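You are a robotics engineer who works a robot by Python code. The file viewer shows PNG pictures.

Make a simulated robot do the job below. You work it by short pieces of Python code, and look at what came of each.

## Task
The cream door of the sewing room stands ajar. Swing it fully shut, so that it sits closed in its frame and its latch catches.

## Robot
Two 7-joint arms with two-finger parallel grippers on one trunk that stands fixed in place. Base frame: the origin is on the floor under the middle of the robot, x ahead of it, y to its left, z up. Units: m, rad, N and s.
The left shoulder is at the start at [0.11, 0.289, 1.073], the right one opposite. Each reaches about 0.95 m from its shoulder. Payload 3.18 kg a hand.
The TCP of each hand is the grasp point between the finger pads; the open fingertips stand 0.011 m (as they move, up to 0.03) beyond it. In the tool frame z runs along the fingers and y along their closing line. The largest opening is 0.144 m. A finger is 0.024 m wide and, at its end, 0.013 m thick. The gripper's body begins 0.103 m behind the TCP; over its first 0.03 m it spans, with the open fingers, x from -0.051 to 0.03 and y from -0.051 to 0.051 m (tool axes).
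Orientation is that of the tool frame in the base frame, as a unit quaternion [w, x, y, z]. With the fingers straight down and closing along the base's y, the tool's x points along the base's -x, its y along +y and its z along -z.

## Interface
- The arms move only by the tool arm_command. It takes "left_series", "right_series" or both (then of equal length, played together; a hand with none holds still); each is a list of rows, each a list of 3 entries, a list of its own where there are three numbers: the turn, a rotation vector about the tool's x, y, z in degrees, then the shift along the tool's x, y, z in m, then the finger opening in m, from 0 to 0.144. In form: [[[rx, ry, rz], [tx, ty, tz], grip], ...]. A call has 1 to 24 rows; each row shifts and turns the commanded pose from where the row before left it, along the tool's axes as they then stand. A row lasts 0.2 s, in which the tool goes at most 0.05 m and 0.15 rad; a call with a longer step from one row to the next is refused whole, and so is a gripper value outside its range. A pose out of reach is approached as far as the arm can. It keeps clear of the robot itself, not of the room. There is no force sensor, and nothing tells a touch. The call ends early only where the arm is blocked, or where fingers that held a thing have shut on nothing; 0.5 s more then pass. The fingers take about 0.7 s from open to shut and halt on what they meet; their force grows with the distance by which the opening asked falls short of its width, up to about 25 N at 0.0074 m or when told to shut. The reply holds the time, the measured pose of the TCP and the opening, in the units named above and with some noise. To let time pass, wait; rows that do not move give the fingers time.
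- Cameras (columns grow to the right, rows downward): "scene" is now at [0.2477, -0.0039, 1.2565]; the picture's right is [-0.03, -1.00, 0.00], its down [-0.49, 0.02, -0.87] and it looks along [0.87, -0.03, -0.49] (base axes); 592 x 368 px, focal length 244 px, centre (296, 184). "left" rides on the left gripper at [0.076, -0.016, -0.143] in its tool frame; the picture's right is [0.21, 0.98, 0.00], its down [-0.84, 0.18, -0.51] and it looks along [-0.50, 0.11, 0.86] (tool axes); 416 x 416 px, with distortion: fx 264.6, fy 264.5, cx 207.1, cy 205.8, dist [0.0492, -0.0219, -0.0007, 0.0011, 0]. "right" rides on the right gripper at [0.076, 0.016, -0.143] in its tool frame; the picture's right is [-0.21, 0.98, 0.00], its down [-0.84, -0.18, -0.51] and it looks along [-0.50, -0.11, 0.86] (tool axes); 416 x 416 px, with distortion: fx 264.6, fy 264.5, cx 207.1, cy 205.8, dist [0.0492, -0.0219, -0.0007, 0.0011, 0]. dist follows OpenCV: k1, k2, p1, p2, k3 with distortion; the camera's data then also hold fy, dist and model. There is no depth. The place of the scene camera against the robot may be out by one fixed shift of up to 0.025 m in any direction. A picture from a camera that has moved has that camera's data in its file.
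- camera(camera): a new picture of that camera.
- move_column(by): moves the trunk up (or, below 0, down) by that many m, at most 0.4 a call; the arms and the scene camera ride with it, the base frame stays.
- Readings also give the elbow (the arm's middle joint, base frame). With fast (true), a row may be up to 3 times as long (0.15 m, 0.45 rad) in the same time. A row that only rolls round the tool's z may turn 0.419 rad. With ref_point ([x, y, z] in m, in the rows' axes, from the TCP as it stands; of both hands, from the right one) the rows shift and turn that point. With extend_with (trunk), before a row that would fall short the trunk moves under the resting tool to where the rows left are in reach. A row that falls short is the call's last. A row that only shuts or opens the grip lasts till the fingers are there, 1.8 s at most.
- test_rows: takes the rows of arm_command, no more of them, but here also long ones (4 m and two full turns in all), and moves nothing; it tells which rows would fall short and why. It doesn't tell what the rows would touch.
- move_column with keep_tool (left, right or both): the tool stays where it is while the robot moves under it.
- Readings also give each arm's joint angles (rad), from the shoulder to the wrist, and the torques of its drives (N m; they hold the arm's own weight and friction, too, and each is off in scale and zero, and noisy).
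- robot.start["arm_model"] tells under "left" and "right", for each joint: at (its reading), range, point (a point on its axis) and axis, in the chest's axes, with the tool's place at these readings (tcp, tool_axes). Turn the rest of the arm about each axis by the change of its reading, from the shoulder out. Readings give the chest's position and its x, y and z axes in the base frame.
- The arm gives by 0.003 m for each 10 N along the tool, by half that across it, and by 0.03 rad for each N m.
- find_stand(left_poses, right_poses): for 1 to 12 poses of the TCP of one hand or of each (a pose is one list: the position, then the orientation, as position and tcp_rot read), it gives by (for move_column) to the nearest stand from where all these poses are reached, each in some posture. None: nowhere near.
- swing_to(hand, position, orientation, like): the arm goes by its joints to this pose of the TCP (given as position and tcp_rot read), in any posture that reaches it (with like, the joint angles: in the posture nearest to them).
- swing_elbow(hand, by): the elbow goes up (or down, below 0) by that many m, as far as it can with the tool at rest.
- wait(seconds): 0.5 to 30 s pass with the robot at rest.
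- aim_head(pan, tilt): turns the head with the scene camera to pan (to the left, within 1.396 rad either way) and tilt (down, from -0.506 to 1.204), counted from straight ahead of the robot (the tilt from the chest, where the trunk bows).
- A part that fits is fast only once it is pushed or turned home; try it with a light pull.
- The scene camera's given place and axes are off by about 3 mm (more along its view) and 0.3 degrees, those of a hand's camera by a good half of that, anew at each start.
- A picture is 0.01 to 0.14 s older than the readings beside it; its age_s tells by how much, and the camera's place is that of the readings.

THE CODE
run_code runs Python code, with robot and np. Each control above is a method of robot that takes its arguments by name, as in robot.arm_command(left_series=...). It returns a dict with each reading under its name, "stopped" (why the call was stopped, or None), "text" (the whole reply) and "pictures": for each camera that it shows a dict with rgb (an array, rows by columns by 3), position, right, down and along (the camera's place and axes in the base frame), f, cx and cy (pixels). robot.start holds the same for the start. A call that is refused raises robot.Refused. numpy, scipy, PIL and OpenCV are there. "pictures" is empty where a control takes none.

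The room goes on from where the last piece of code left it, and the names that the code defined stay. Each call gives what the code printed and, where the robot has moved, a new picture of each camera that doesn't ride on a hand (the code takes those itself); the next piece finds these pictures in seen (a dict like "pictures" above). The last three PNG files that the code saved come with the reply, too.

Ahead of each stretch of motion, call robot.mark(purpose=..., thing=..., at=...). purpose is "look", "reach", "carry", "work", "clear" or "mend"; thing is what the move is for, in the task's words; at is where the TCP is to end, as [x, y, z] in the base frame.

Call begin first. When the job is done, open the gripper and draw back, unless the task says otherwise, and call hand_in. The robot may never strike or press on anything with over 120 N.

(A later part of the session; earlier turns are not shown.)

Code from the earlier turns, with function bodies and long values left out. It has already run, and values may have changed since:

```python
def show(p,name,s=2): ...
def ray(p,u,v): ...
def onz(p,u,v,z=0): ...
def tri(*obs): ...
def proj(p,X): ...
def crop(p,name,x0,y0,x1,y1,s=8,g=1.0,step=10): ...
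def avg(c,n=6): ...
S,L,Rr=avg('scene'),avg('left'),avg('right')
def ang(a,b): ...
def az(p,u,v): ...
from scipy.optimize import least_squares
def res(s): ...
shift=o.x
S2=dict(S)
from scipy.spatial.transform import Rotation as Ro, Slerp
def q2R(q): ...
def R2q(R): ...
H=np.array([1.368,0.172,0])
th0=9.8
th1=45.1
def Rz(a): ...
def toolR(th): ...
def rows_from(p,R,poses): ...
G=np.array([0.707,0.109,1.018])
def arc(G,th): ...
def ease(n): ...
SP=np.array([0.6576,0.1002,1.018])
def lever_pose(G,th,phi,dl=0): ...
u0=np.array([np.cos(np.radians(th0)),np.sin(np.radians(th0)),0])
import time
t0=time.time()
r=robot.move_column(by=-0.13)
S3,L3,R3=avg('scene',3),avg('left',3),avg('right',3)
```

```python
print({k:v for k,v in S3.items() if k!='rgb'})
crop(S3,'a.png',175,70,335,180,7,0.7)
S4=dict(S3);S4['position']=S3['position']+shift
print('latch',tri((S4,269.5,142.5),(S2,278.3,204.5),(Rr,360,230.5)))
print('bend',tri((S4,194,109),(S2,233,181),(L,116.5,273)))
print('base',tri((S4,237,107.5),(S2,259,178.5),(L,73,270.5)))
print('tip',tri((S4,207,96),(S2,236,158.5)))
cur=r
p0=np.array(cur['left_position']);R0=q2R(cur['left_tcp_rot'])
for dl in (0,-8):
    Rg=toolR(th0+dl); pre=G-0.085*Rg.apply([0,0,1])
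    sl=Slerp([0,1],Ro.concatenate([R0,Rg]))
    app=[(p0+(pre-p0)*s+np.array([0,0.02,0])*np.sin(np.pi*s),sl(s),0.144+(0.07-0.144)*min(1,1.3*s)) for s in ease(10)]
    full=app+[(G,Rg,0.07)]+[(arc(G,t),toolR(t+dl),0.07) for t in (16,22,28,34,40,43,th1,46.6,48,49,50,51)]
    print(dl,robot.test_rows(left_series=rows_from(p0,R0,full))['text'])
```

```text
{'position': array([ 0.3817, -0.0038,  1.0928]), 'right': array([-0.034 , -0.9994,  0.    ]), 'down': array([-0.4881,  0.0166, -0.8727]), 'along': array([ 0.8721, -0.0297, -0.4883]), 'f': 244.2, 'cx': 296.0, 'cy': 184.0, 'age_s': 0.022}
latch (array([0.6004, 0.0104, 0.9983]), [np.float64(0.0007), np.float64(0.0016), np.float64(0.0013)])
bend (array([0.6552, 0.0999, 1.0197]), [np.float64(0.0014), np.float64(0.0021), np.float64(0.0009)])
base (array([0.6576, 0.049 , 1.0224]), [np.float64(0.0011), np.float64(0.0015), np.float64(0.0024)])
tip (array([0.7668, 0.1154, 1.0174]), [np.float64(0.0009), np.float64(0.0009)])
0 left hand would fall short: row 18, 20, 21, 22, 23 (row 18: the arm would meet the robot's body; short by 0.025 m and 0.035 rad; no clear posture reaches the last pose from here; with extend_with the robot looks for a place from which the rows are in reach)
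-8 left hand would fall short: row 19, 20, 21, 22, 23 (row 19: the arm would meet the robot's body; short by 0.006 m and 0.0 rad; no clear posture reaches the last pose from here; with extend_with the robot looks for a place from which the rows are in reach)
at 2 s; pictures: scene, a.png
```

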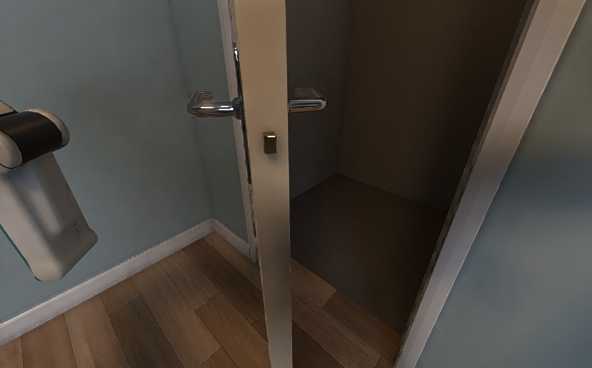

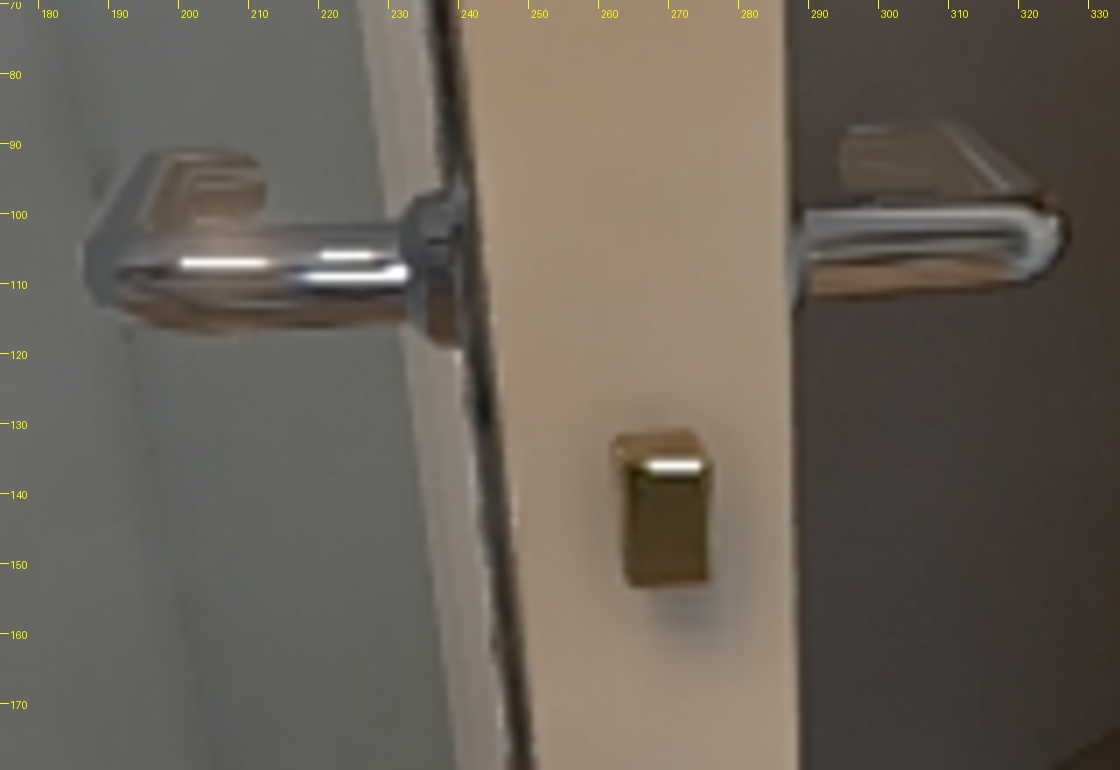

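```python
SP=np.array([0.656,0.100,1.020])
def toolR2(th,pitch=0): return toolR(th)*Ro.from_euler('x',pitch,degrees=True)  # + = fingers upward
ths=[16,22,28,34,38,41,43,44,45,46,47,48,49,50]
def test(dl,pitch,s=0.05,back=0.0):
    Rg=toolR2(th0+dl,pitch); G=SP+s*u0-back*Rg.apply([0,0,1]); pre=G-0.085*Rg.apply([0,0,1])
    sl=Slerp([0,1],Ro.concatenate([R0,Rg]))
    app=[(p0+(pre-p0)*k+np.array([0,0.02,0])*np.sin(np.pi*k),sl(k),0.07) for k in ease(9)]
    full=app+[(G,Rg,0.07)]+[(arc(G,t),toolR2(t+dl,pitch),0.07) for t in ths]
    return robot.test_rows(left_series=rows_from(p0,R0,full))['text'][:150]
print({i+11:t for i,t in enumerate(ths)})
for dl in (0,-8,-15,-22):
    for pitch in (0,12,-12):
        print(dl,pitch,test(dl,pitch))
```

```text
{11: 16, 12: 22, 13: 28, 14: 34, 15: 38, 16: 41, 17: 43, 18: 44, 19: 45, 20: 46, 21: 47, 22: 48, 23: 49, 24: 50}
0 0 left hand would fall short: row 17, 18, 19, 20, 21, 22, 23, 24 (row 17: joint 5 at its end (1 is at the shoulder); short by 0.021 m and 0.035 rad; no 
0 12 left hand would fall short: row 16, 17, 18, 19, 20, 21, 22, 23, 24 (row 16: the arm would meet the robot's body; short by 0.021 m and 0.035 rad; no cl
0 -12 left hand would fall short: row 17, 21, 22, 23, 24 (row 17: the arm would meet the robot's body; short by 0.006 m and 0.017 rad; no clear posture reac
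-8 0 left hand would fall short: row 20, 22, 23, 24 (row 20: the arm would meet the robot's body; short by 0.01 m and 0.017 rad; no clear posture reaches t
-8 12 left hand would fall short: row 18, 19, 20, 21, 22, 23, 24 (row 18: the arm would meet the robot's body; short by 0.012 m and 0.017 rad; no clear post
-8 -12 left hand would fall short: row 19, 21, 22, 23, 24 (row 19: the arm would meet the robot's body; short by 0.009 m and 0.017 rad; no clear posture reac
-15 0 left hand would fall short: row 20, 22, 23, 24 (row 20: the arm would meet the robot's body; short by 0.01 m and 0.017 rad; no clear posture reaches t
-15 12 left hand would fall short: row 17, 22, 23, 24 (row 17: the arm would meet the robot's body; short by 0.004 m and 0.0 rad; no clear posture reaches th
-15 -12 left hand would fall short: row 19, 21, 22, 23, 24 (row 19: the arm would meet the robot's body; short by 0.01 m and 0.017 rad; no clear posture reach
-22 0 left hand would fall short: row 8, 9, 15, 22, 23, 24 (row 8: joint 7 at its end (1 is at the shoulder); short by 0.007 m and 0.052 rad; no clear postu
-22 12 left hand would fall short: row 8, 9, 15, 20, 21, 22, 23, 24 (row 8: joint 7 at its end (1 is at the shoulder); short by 0.006 m and 0.035 rad; no cle
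-22 -12 left hand would fall short: row 7, 8, 9, 10, 16, 20, 21, 22, 23, 24 (row 7: joint 7 at its end (1 is at the shoulder); short by 0.004 m and 0.017 rad;
at 2 s; pictures: scene
```

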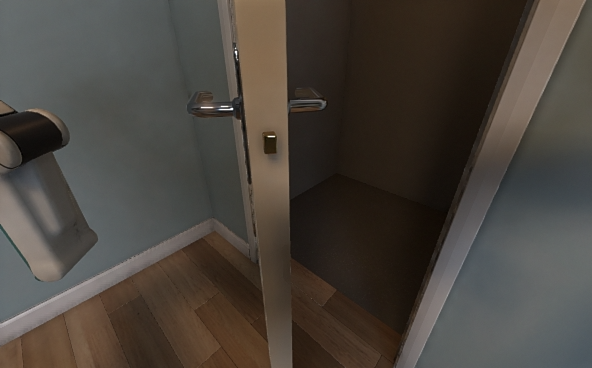

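```python
for s in (0.04,0.06):
  for dl in (-12,-15,-18):
    for pitch in (0,5):
        t=test(dl,pitch,s,0.008); print(s,dl,pitch,t[27:125])
```

```text
0.04 -12 0  row 21, 23, 24 (row 21: the arm would meet the robot's body; short by 0.008 m and 0.017 rad; no c
0.04 -12 5  row 21, 23, 24 (row 21: the arm would meet the robot's body; short by 0.012 m and 0.017 rad; no c
0.04 -15 0  row 21, 23, 24 (row 21: the arm would meet the robot's body; short by 0.012 m and 0.017 rad; no c
0.04 -15 5  row 20, 23, 24 (row 20: the arm would meet the robot's body; short by 0.01 m and 0.017 rad; no cl
0.04 -18 0  row 17, 23, 24 (row 17: the arm would meet the robot's body; short by 0.022 m and 0.035 rad; no c
0.04 -18 5  row 17, 23, 24 (row 17: the arm would meet the robot's body; short by 0.021 m and 0.035 rad; no c
0.06 -12 0  row 22, 23, 24 (row 22: the arm would meet the robot's body; short by 0.01 m and 0.017 rad; no cl
0.06 -12 5  row 20, 23, 24 (row 20: the arm would meet the robot's body; short by 0.004 m and 0.0 rad; no cle
0.06 -15 0  row 18, 23, 24 (row 18: the arm would meet the robot's body; short by 0.012 m and 0.017 rad; no c
0.06 -15 5  row 17, 23, 24 (row 17: the arm would meet the robot's body; short by 0.01 m and 0.017 rad; no cl
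0.06 -18 0  row 9, 16, 23, 24 (row 9: joint 7 at its end (1 is at the shoulder); short by 0.017 m and 0.105 r
0.06 -18 5  row 9, 16, 23, 24 (row 9: joint 7 at its end (1 is at the shoulder); short by 0.01 m and 0.052 ra
at 2 s; pictures: scene
```

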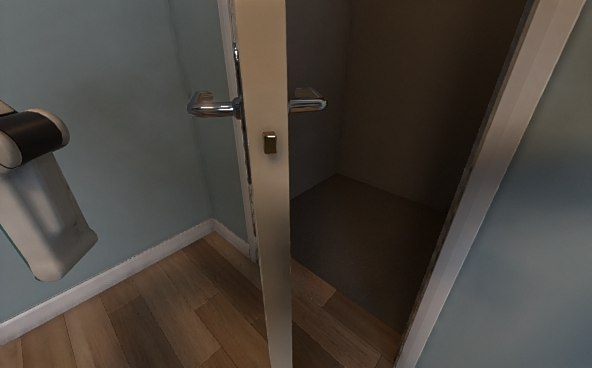

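```python
dl=-12
Rg=toolR(th0+dl); G=SP+0.058*u0-0.007*Rg.apply([0,0,1]); pre=G-0.07*Rg.apply([0,0,1])
sl=Slerp([0,1],Ro.concatenate([R0,Rg]))
app=[(p0+(pre-p0)*k+np.array([0,0.02,0])*np.sin(np.pi*k),sl(k),0.144+(0.06-0.144)*min(1,1.2*k)) for k in ease(14)]
rows=rows_from(p0,R0,app)
t=robot.test_rows(left_series=rows)['text']; print(t)
if 'would fall short: row' not in t:
    robot.mark(purpose="reach",thing="the cream door's lever handle",at=[float(x) for x in G])
    r=robot.arm_command(left_series=rows); print(r['text']); print(pre,R2q(Rg))
    cp,cR=pre,Rg
    L5=avg('left',3); show(L5,'a.png')
```

```text
every row is in reach
time: 5.7
left_position: [0.7159, 0.1854, 1.0217]
left_tcp_rot: [-0.015, 0.018, 0.708, -0.706]
left_opening: 0.0598
left_joint angles: [1.941, 0.777, -0.632, 1.47, -1.066, 1.489, -2.967]
left_joint torques: [20.59, 3.04, 6.66, 2.52, 1.26, -0.3, 0.06]
left_elbow: [0.451, 0.5293, 0.8475]
right_position: [0.4083, -0.1951, 1.0568]
right_tcp_rot: [-0.066, 0.001, 0.998, 0.002]
right_opening: 0.1436
right_joint angles: [2.946, 0.627, -1.089, 1.909, -1.866, 2.854, -2.714]
right_joint torques: [13.51, -2.33, 5.9, -6.2, 0.18, 0.23, 0.06]
right_elbow: [0.4394, -0.4804, 1.1214]
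left joints allow a turn about the tool's z of: [0.0, -6.283]
trunk travel left (down, up): [-0.028, 0.342]
chest position: [0.177, -0.001, 0.9493]
chest axes: [[0.7123, 0.0, -0.7019], [0.0, 1.0, 0.0], [0.7019, 0.0, 0.7123]]
head pan, tilt: [-0.035, 0.51]
[0.7161 0.1868 1.02  ] [np.float64(-0.013574641702258708), np.float64(0.013574641702258708), np.float64(0.7069764699780717), np.float64(-0.7069764699780717)]
at 6 s; pictures: scene, a.png
```

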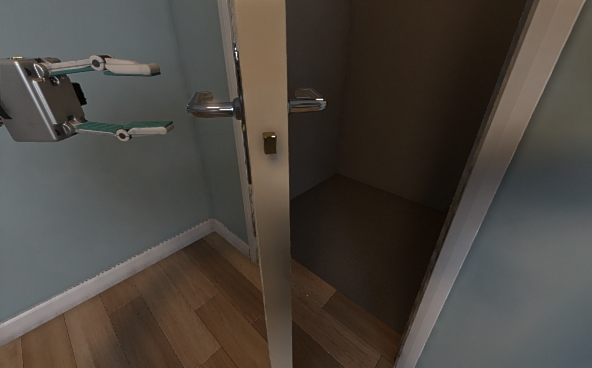

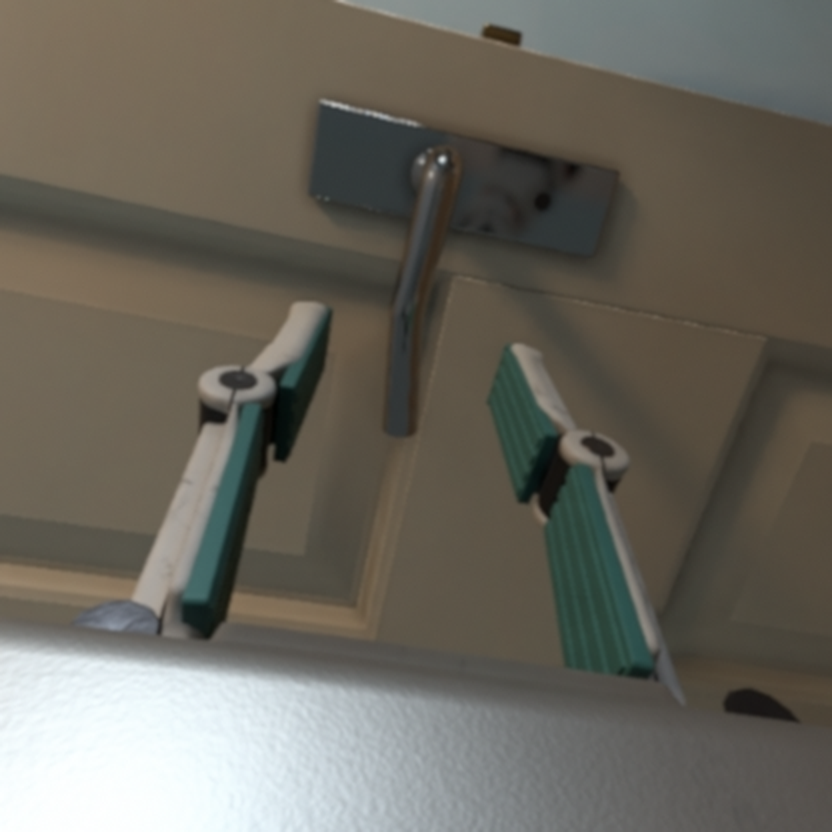

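```python
print('bend',tri((L5,219.5,81),(S4,194,109),(S2,233,181),(L,116.5,273)))
print('bend hand only',tri((L5,219.5,81),(L,116.5,273)))
print('tip',tri((L5,200,215),(S4,207,96),(S2,236,158.5)))
print('knee',tri((L5,205,153),(S2,233,165)))
print('latch',tri((L5,251.5,15),(Rr,360,230.5)))
print(proj(L5,np.array([SP+s*u0 for s in (0,0.03,0.058,0.08,0.11)])))
for s in (0.045,0.052,0.058):
    Gt=SP+s*u0-0.007*Rg.apply([0,0,1])
    tt=[12,15,18,21,24,27,30,33,36,38,40,41,42,43,44,44.5,45,45.5,46,46.5,47,47.5,48]
    print(s,robot.test_rows(left_series=rows_from(cp,cR,[(Gt,Rg,0.06)]+[(arc(Gt,t),toolR(t+dl),0.06) for t in tt]))['text'][:140])
print({i+2:t for i,t in enumerate(tt)})
```

```text
bend (array([0.6539, 0.0997, 1.0214]), [np.float64(0.0026), np.float64(0.0008), np.float64(0.003), np.float64(0.001)])
bend hand only (array([0.654 , 0.1007, 1.0233]), [np.float64(0.0009), np.float64(0.0009)])
tip (array([0.7685, 0.1159, 1.017 ]), [np.float64(0.0003), np.float64(0.001), np.float64(0.001)])
knee (array([0.7112, 0.11  , 1.0252]), [np.float64(0.0011), np.float64(0.0011)])
latch (array([0.5969, 0.0097, 1.0014]), [np.float64(0.0018), np.float64(0.0018)])
[[223.9636  83.9534]
 [216.0317 123.1315]
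 [209.2657 156.5475]
 [204.3173 180.9774]
 [198.0149 212.077 ]]
0.045 left hand would fall short: row 24 (row 24: the arm would meet the robot's body; short by 0.004 m and 0.0 rad; another posture of the arm re
0.052 every row is in reach
0.058 every row is in reach
{2: 12, 3: 15, 4: 18, 5: 21, 6: 24, 7: 27, 8: 30, 9: 33, 10: 36, 11: 38, 12: 40, 13: 41, 14: 42, 15: 43, 16: 44, 17: 44.5, 18: 45, 19: 45.5, 20: 46, 21: 46.5, 22: 47, 23: 47.5, 24: 48}
at 6 s; pictures: scene
```

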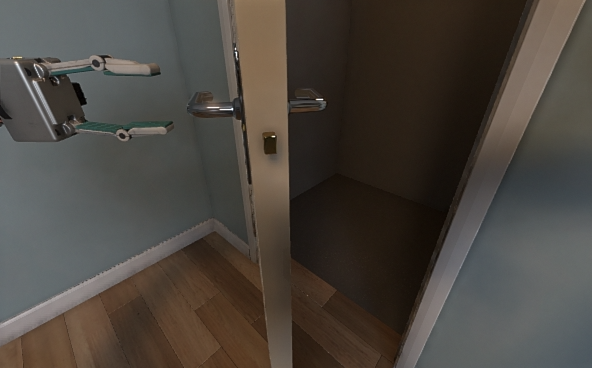

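```python
G=SP+0.056*u0-0.006*Rg.apply([0,0,1]); G[2]=1.022
def go(poses,**k):
    global cp,cR,r
    r=robot.arm_command(left_series=rows_from(cp,cR,poses),**k)
    cp,cR=poses[-1][0],poses[-1][1]
    e=cR.inv().apply(np.array(r['left_position'])-cp)
    print('stopped',r['stopped'],'t',r['time'],'pos',r['left_position'],'err(tool)',e,'rot err',(cR.inv()*q2R(r['left_tcp_rot'])).as_rotvec(degrees=True),'open',r['left_opening'])
    print('q',r['left_joint angles'],'tau',r['left_joint torques'])
    return r
robot.mark(purpose="reach",thing="the cream door's lever handle",at=[float(x) for x in G])
go([(cp+(G-cp)*k,Rg,g) for k,g in ((0.3,0.06),(0.65,0.055),(0.9,0.05),(1,0.04))]+[(G,Rg,0.0)])
r_grasp=r
L6=avg('left',3); show(L6,'a.png')
```

```text
stopped None t 7.6 pos [0.7111, 0.1146, 1.0226] err(tool) [ 0.0003 -0.0006  0.0009] rot err [-0.1636  0.1499  0.0779] open 0.0164
q [1.963, 0.696, -0.684, 1.564, -1.08, 1.299, -2.826] tau [20.7, 2.03, 6.13, 2.06, 0.72, 0.02, -0.08]
at 8 s; pictures: scene, a.png
```

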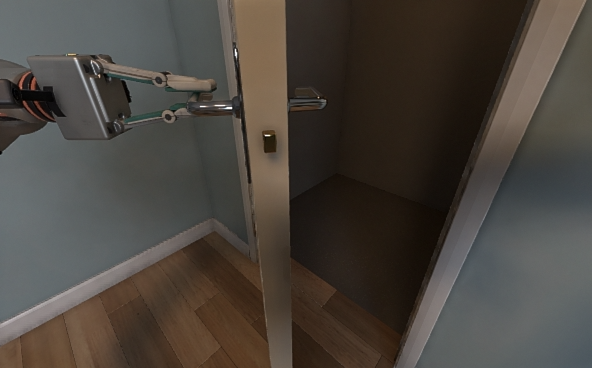

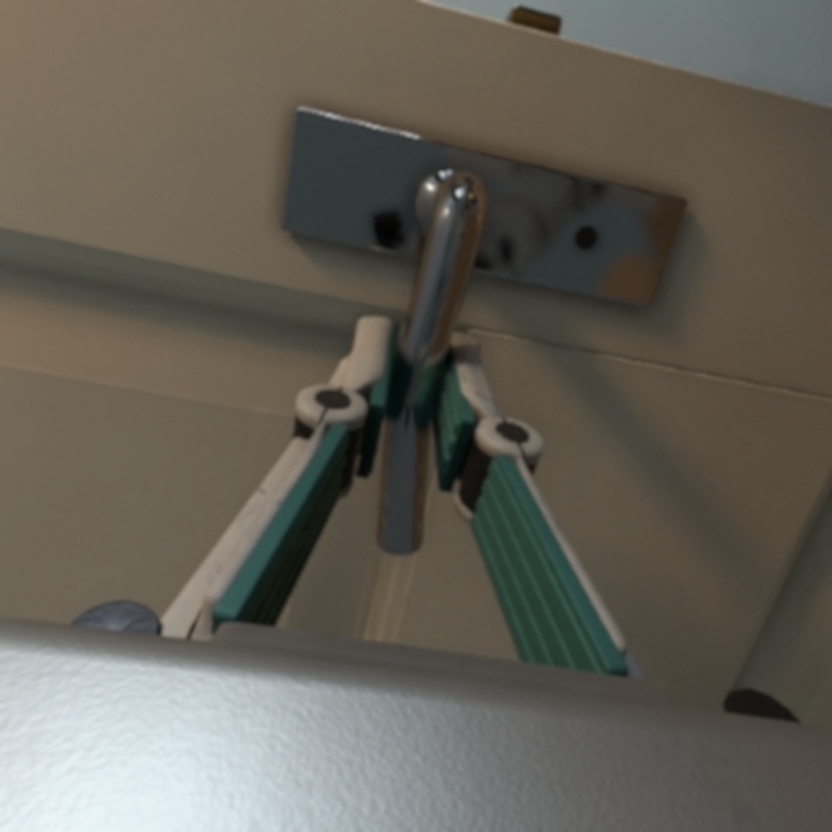

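```python
def door(th,g=0.0): return (arc(G,th),toolR(th+dl),g)
def ease2(n): s=np.arange(1,n+1)/n; return 0.2*s+0.8*(3*s*s-2*s**3)
robot.mark(purpose="work",thing="the cream door",at=[float(x) for x in arc(G,45.1)])
go([door(th0+(41-th0)*k) for k in ease2(18)])
r41=r
L7=avg('left',3); show(L7,'a.png'); R7=avg('right',3); show(R7,'b.png')
```

```text
stopped None t 11.7 pos [0.8337, -0.2175, 1.0234] err(tool) [ 0.0022 -0.0014 -0.    ] rot err [ 0.1569  0.3379 -0.0406] open 0.0159
q [2.244, 0.049, -1.129, 1.271, -2.145, 0.445, -1.485] tau [24.5, -0.59, 6.62, 0.6, -0.32, -1.01, -0.36]
at 12 s; pictures: scene, a.png, b.png
```

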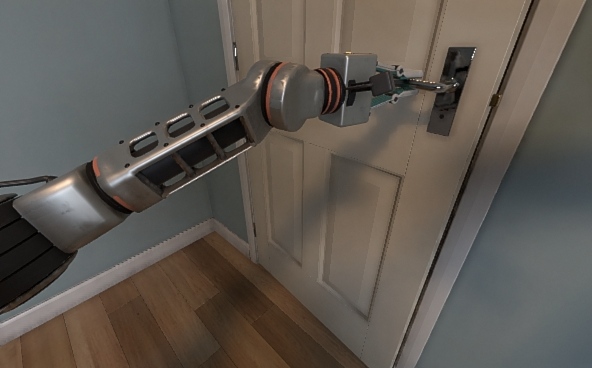

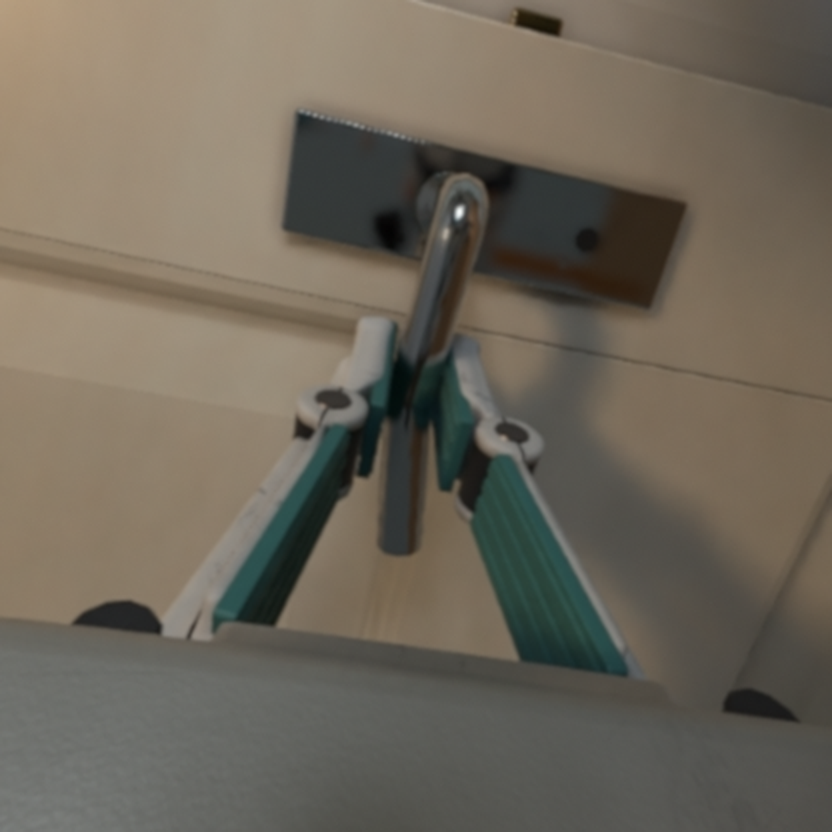

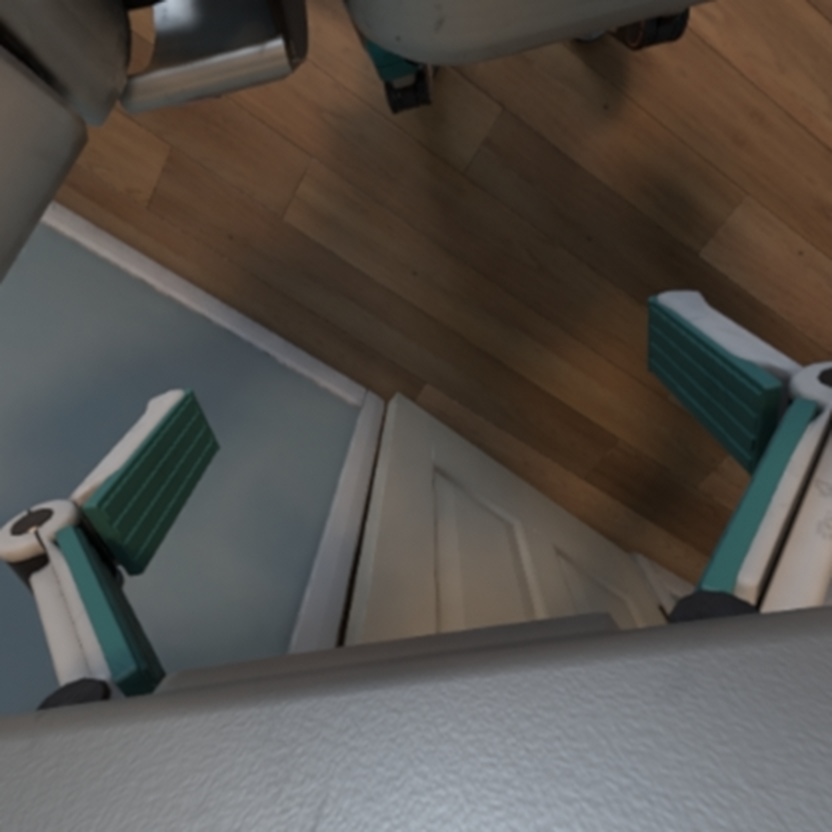

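```python
print(onz(R7,199.5,196,0.008),onz(R7,192.5,200.5))
go([door(t) for t in (41.6,42.2,42.8,43.3,43.8,44.2)])
r44=r
L8=avg('left',3); show(L8,'a.png'); R8=avg('right',3); crop(R8,'b.png',150,170,260,280,7,0.7); S8=avg('scene',3); crop(S8,'c.png',400,20,560,160,6,0.7)
```

```text
[ 0.7871 -0.3373  0.008 ] [ 0.8063 -0.3774  0.    ]
stopped None t 13.7 pos [0.8517, -0.2414, 1.0236] err(tool) [ 0.0032 -0.0016 -0.0069] rot err [ 0.1107  0.198  -0.2006] open 0.0159
q [2.25, -0.052, -1.115, 1.143, -2.267, 0.442, -1.419] tau [24.23, 0.07, 7.13, -2.89, -1.1, -1.4, -0.17]
at 14 s; pictures: scene, a.png, b.png, c.png
```

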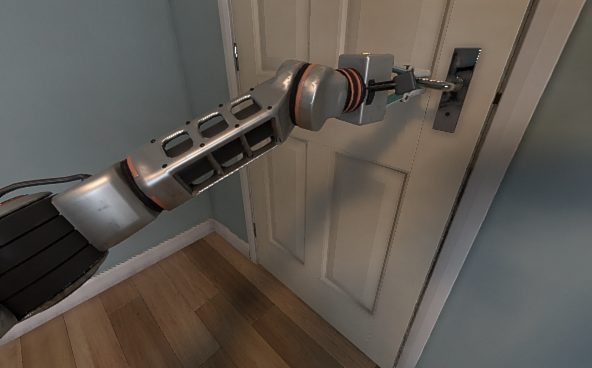

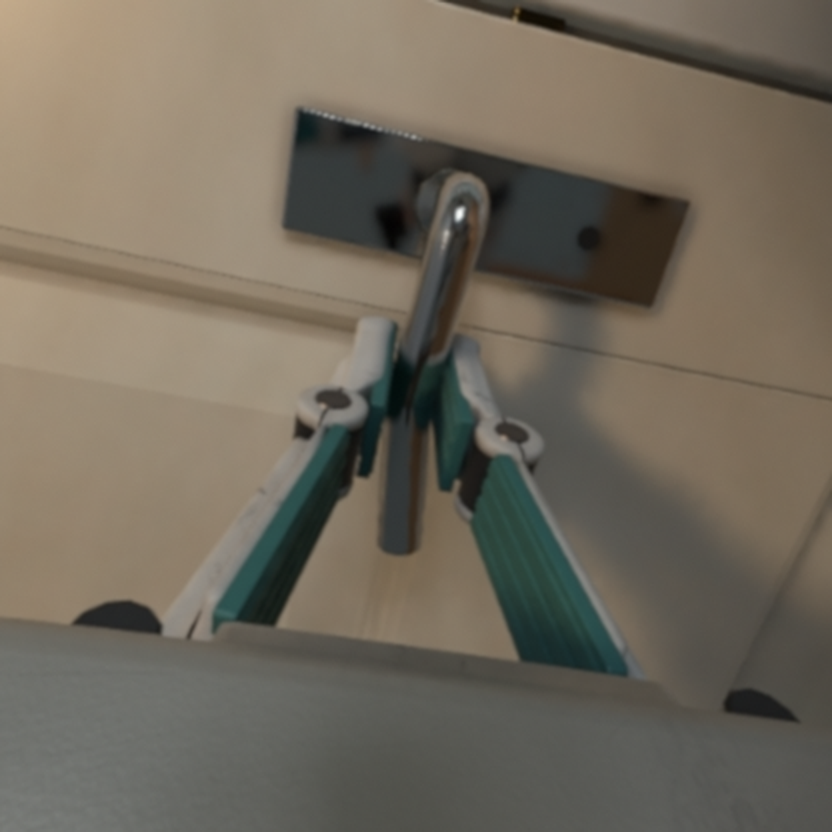

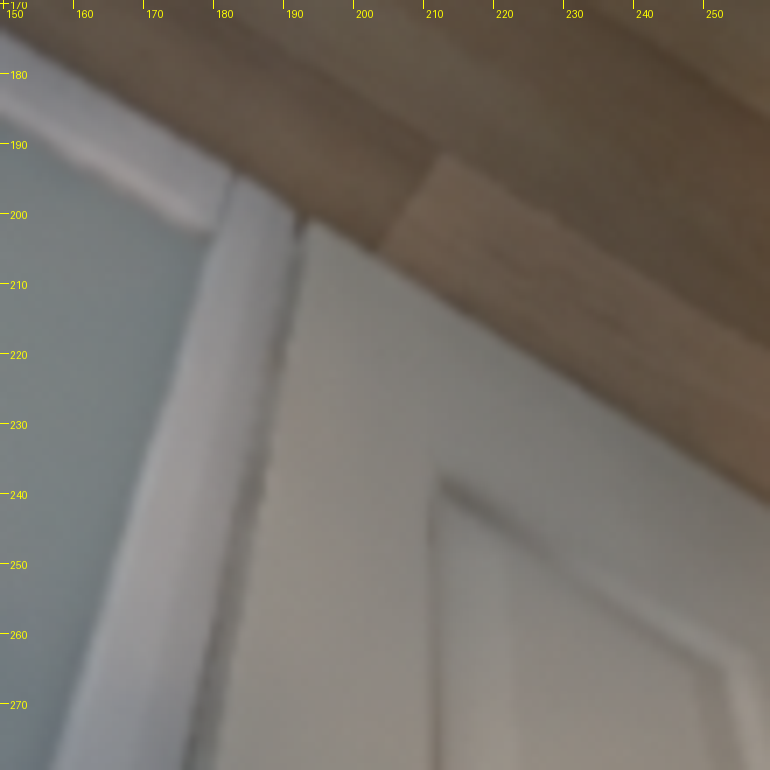

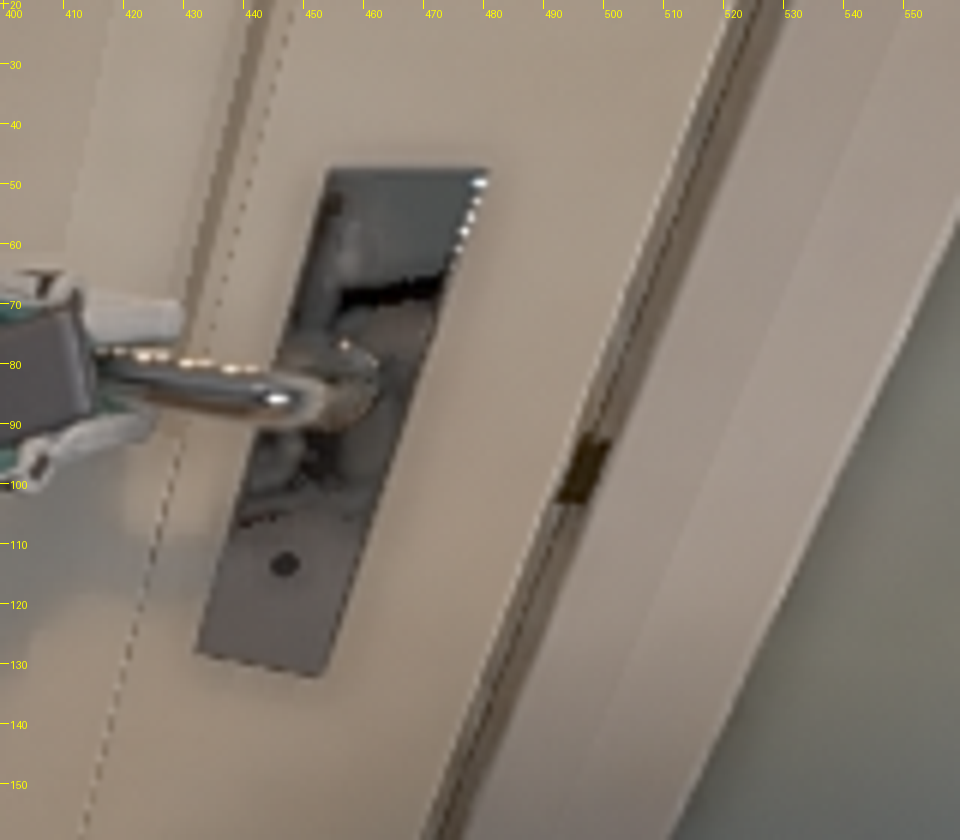

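```python
go([door(t) for t in (44.5,44.75,44.95)])
def meas_th(r):
    d=np.array(r['left_position'])-H; g=np.array(r_grasp['left_position'])-H
    return th0+np.degrees(np.arctan2(g[0]*d[1]-g[1]*d[0],g[:2]@d[:2]))
print(meas_th(r44),meas_th(r))
L9=avg('left',3); show(L9,'a.png'); R9=avg('right',3); crop(R9,'b.png',150,170,260,280,7,0.7); S9=avg('scene',3); crop(S9,'c.png',400,20,560,160,6,0.7)
```

```text
stopped None t 14.9 pos [0.8572, -0.2474, 1.0239] err(tool) [ 0.0028 -0.0019 -0.0075] rot err [ 0.3194  0.0247 -0.3478] open 0.0159
q [2.251, -0.08, -1.108, 1.107, -2.29, 0.436, -1.407] tau [26.06, -0.98, 7.02, -1.93, -0.91, -1.63, -0.29]
43.49033204983968 44.19439190901582
at 15 s; pictures: scene, a.png, b.png, c.png
```

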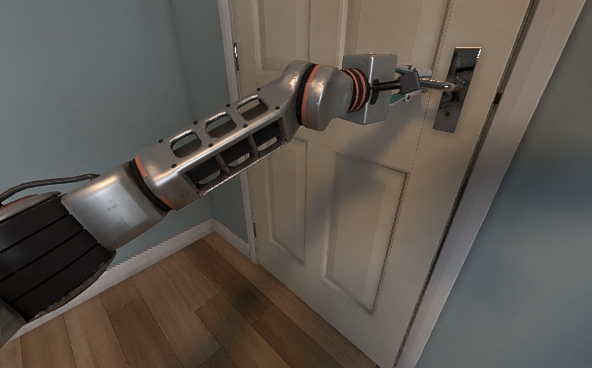

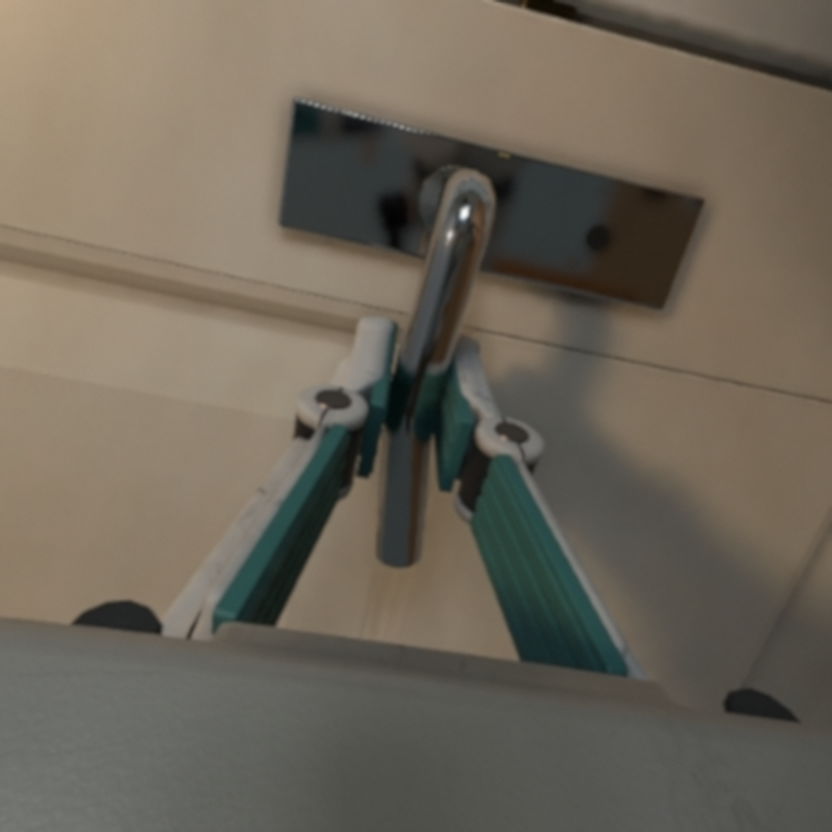

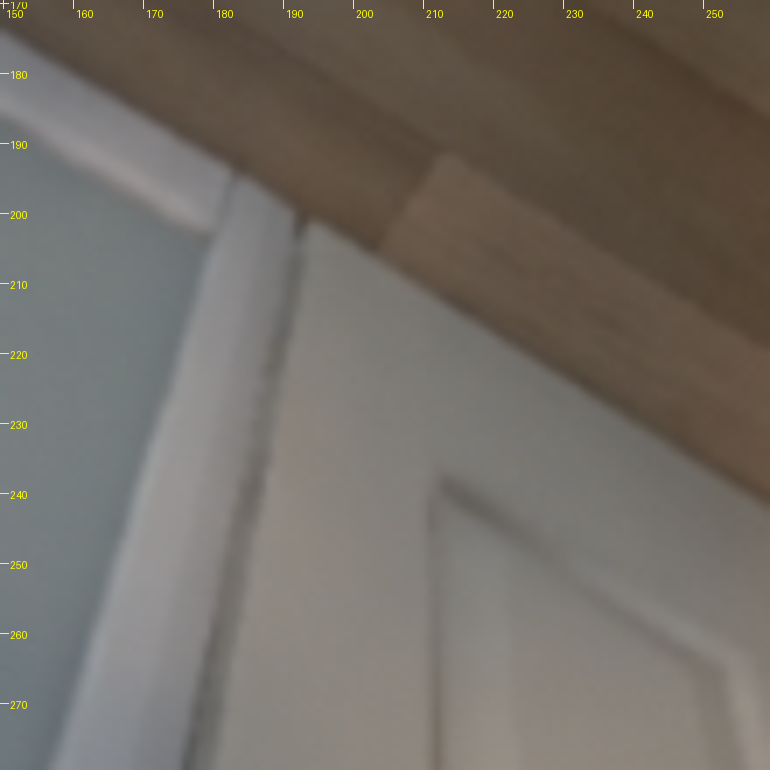

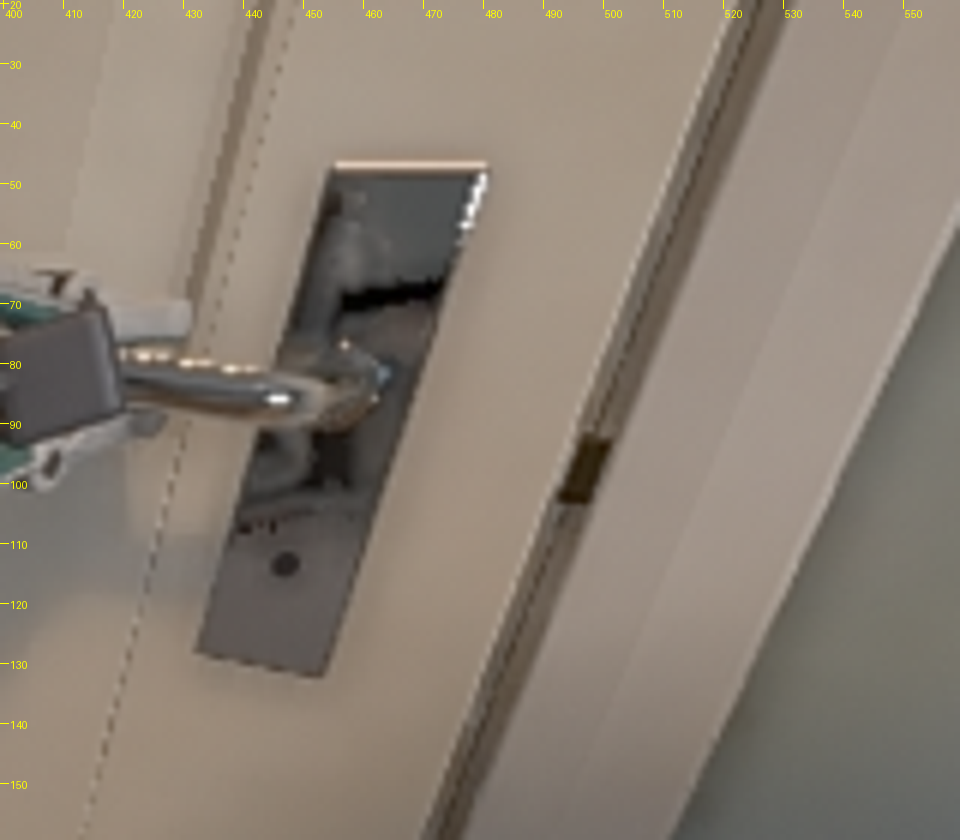

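```python
from scipy.ndimage import map_coordinates, gaussian_filter1d
def edge(p,a,b,n=25,w=3):
    a=np.array(a,float);b=np.array(b,float);d=(b-a)/np.linalg.norm(b-a);nn=np.array([-d[1],d[0]]);out=[]
    ts=np.arange(-w-1,w+1.01,0.1)
    for k in np.linspace(0,1,n):
        c=a+(b-a)*k; prof=0
        for o in (-1,0,1):
            pts=c+o*d+ts[:,None]*nn
            prof=prof+np.stack([map_coordinates(p['rgb'][:,:,ch].astype(float),[pts[:,1],pts[:,0]],order=1,mode='nearest') for ch in range(3)],1)
        g=np.linalg.norm(gaussian_filter1d(prof,6,axis=0,order=1),axis=1); g[abs(ts)>w]=0
        out.append(c+ts[np.argmax(g)]*nn)
    return np.array(out)
nw=np.array([-np.sin(np.radians(45.1)),np.cos(np.radians(45.1)),0]); uw=np.array([nw[1],-nw[0],0]); C0=np.array([0.799,-0.383,0])
def line(p,a,b,z,name):
    X=np.array([onz(p,u,v,z) for u,v in edge(p,a,b)])-C0; s=X@uw; t=X@nw
    f=least_squares(lambda c:c[0]*s+c[1]-t,[0,0],loss='soft_l1',f_scale=0.001)
    print(name,'angle',round(45.1+np.degrees(f.x[0]),2),'offset at s=0',round(f.x[1],4),'at .78',round(f.x[1]+.78*f.x[0],4),'s',s.min().round(2),s.max().round(2),'rms',f.fun.std().round(4))
line(R9,(30,103),(178,191.5),0,'baseboard')
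line(R9,(198,203),(305,270),0.008,'door now')
line(R7,(204,199),(305,268),0.008,'door at 41')
show(R9,'a.png',3); show(S9,'b.png',3); crop(L8,'c.png',200,0,416,70,6,0.6)
```

```text
baseboard angle 45.15 offset at s=0 0.0006 at .78 0.0013 s -0.8 -0.08 rms 0.0002
door now angle 43.63 offset at s=0 0.0035 at .78 -0.0164 s 0.04 0.73 rms 0.0004
door at 41 angle 40.92 offset at s=0 0.0417 at .78 -0.0152 s 0.05 0.72 rms 0.0003
at 15 s; pictures: a.png, b.png, c.png
```

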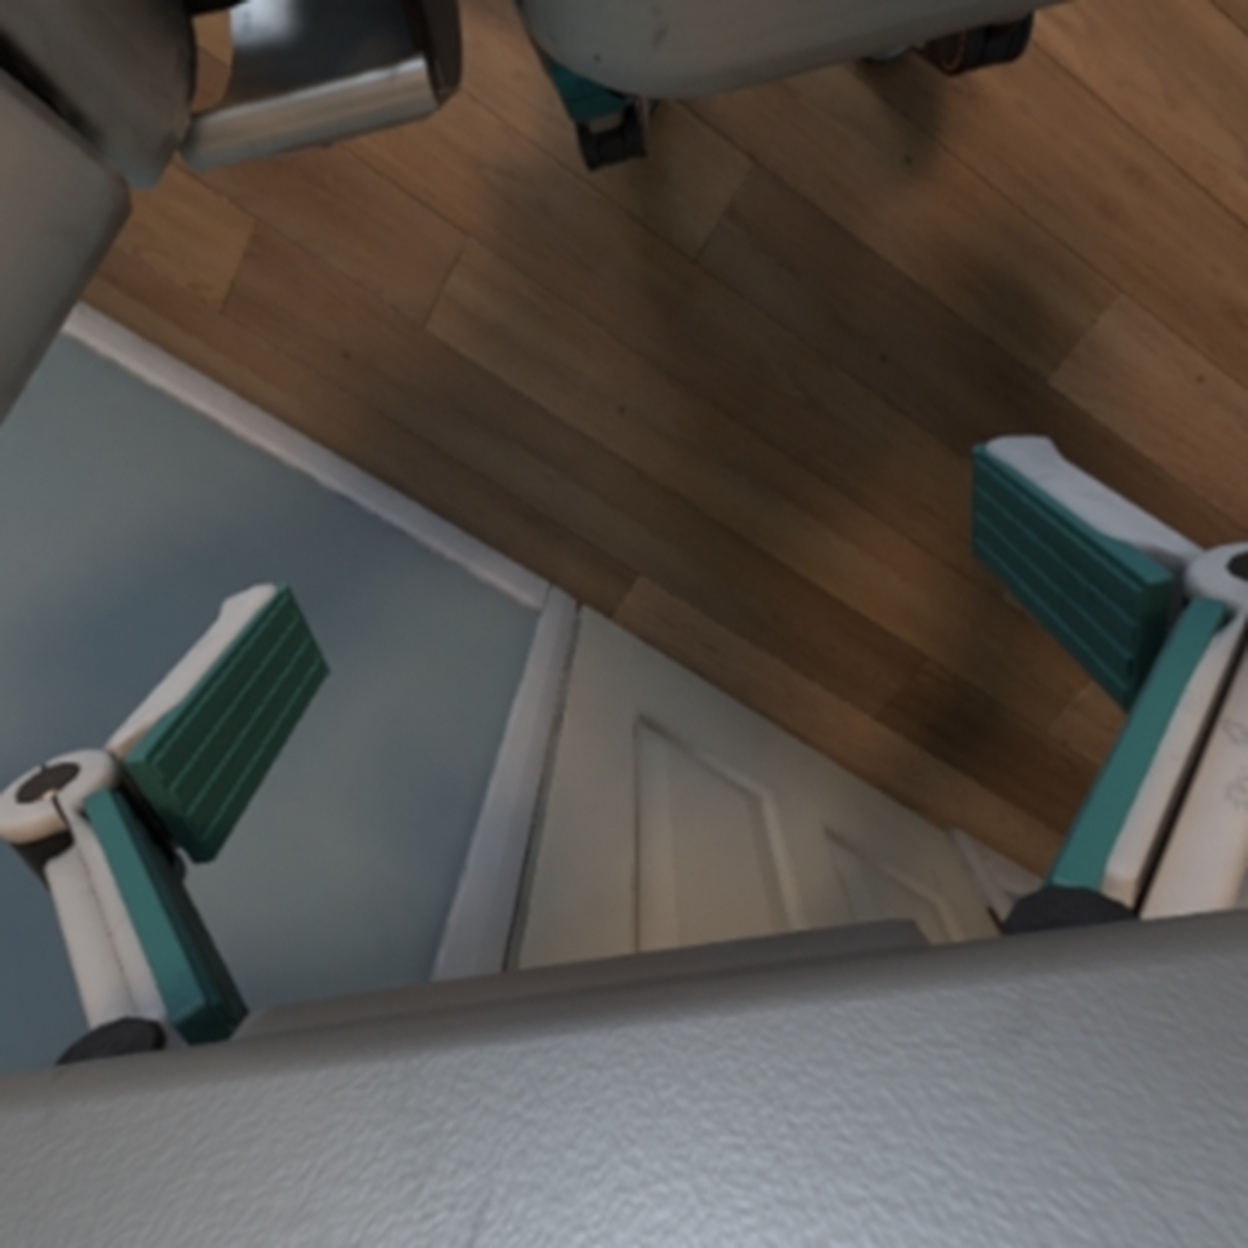

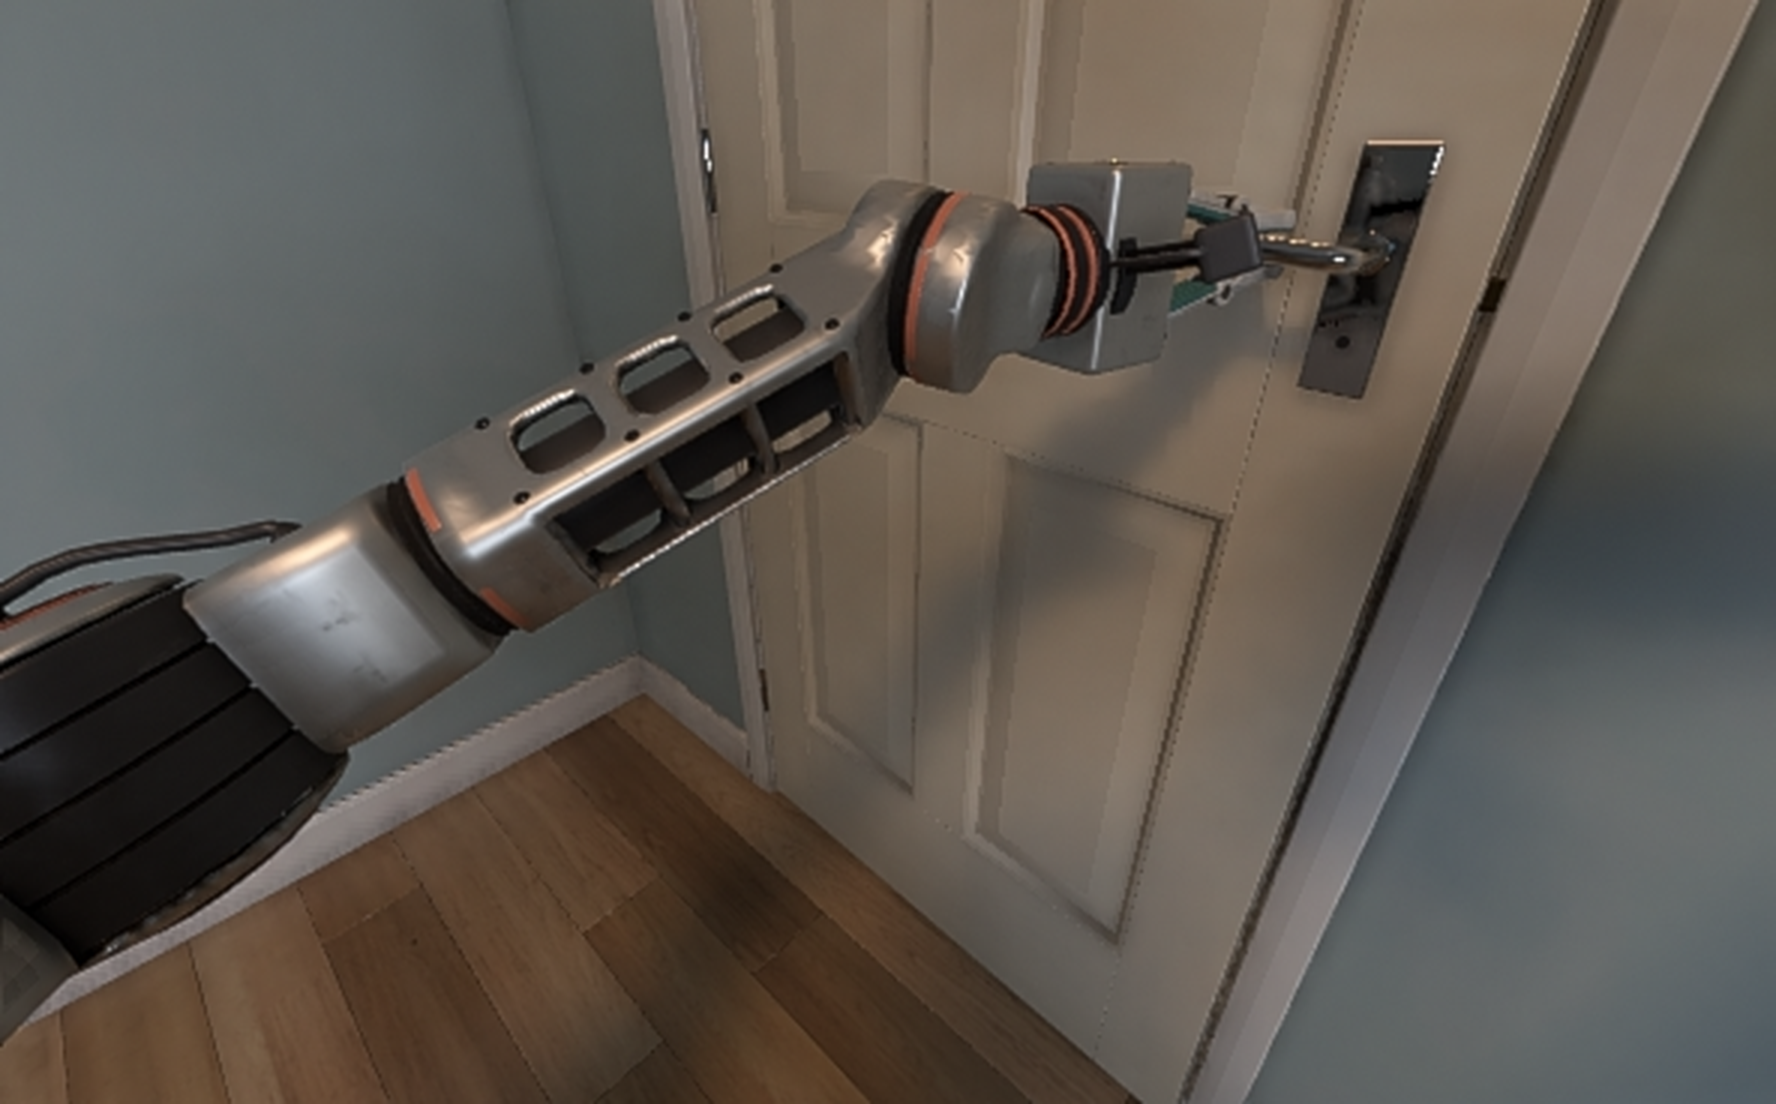

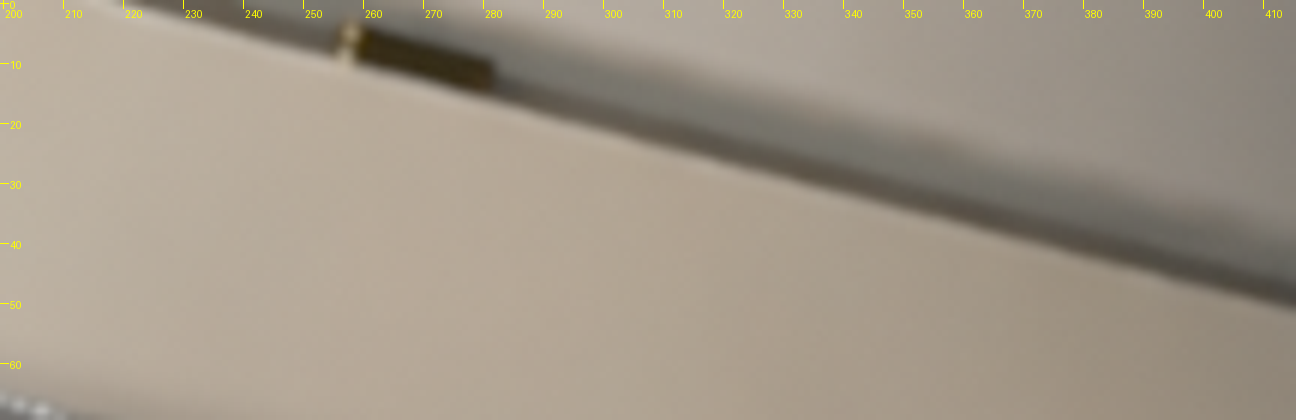

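```python
SP=np.array([0.6545,0.100,1.0225])
def doorl(th,phi,g=0.0):
    p,R=lever_pose(G,th,phi,dl); return (p,R,g)
turn=[doorl(t,f) for t,f in ((44.75,4),(44.6,10),(44.6,17),(44.6,24),(44.6,30),(44.6,35))]
push=[doorl(t,35) for t in (45.1,45.6,45.95,46.2)]
back=[doorl(46.2,f) for f in (30,23,15,7,2,0)]
print(robot.test_rows(left_series=rows_from(cp,cR,turn+push+back))['text'])
print(proj(L9,arc(SP,43.5)),[p[0] for p in turn])
```

```text
every row is in reach
[[230.1406 101.0301]] [array([ 0.8621, -0.2505,  1.0179]), array([ 0.8604, -0.2498,  1.0118]), array([ 0.8591, -0.251 ,  1.0049]), array([ 0.8573, -0.2528,  0.9982]), array([ 0.8553, -0.2548,  0.9927]), array([ 0.8533, -0.2568,  0.9884])]
at 15 s; pictures: scene
```

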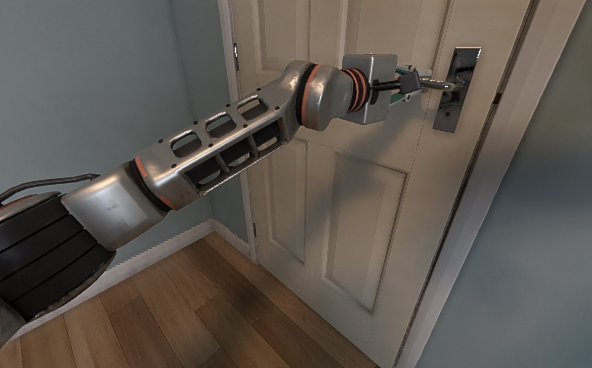

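```python
robot.mark(purpose="work",thing="the cream door's lever handle",at=[float(x) for x in doorl(44.6,32)[0]])
go([doorl(t,f) for t,f in ((44.75,4),(44.6,11),(44.6,19),(44.6,27),(44.6,32))])
def look():
    global La,Ra,Sa
    La=avg('left',3); show(La,'a.png'); Ra=avg('right',3); Sa=avg('scene',3); crop(Sa,'c.png',380,20,560,160,6,0.7)
    line(Ra,(198,204.5),(305,270.5),0.008,'door now')
look()
```

```text
stopped None t 16.6 pos [0.855, -0.2555, 0.9931] err(tool) [ 0.0007 -0.002   0.0005] rot err [ 0.2827 -0.0162  0.287 ] open 0.0158
q [2.011, -0.175, -0.878, 1.147, -2.522, 0.415, -0.993] tau [21.72, -6.91, 2.0, 5.64, 0.47, -0.34, 0.01]
door now angle 43.72 offset at s=0 -0.0034 at .78 -0.0222 s 0.04 0.73 rms 0.0003
at 17 s; pictures: scene, a.png, c.png
```

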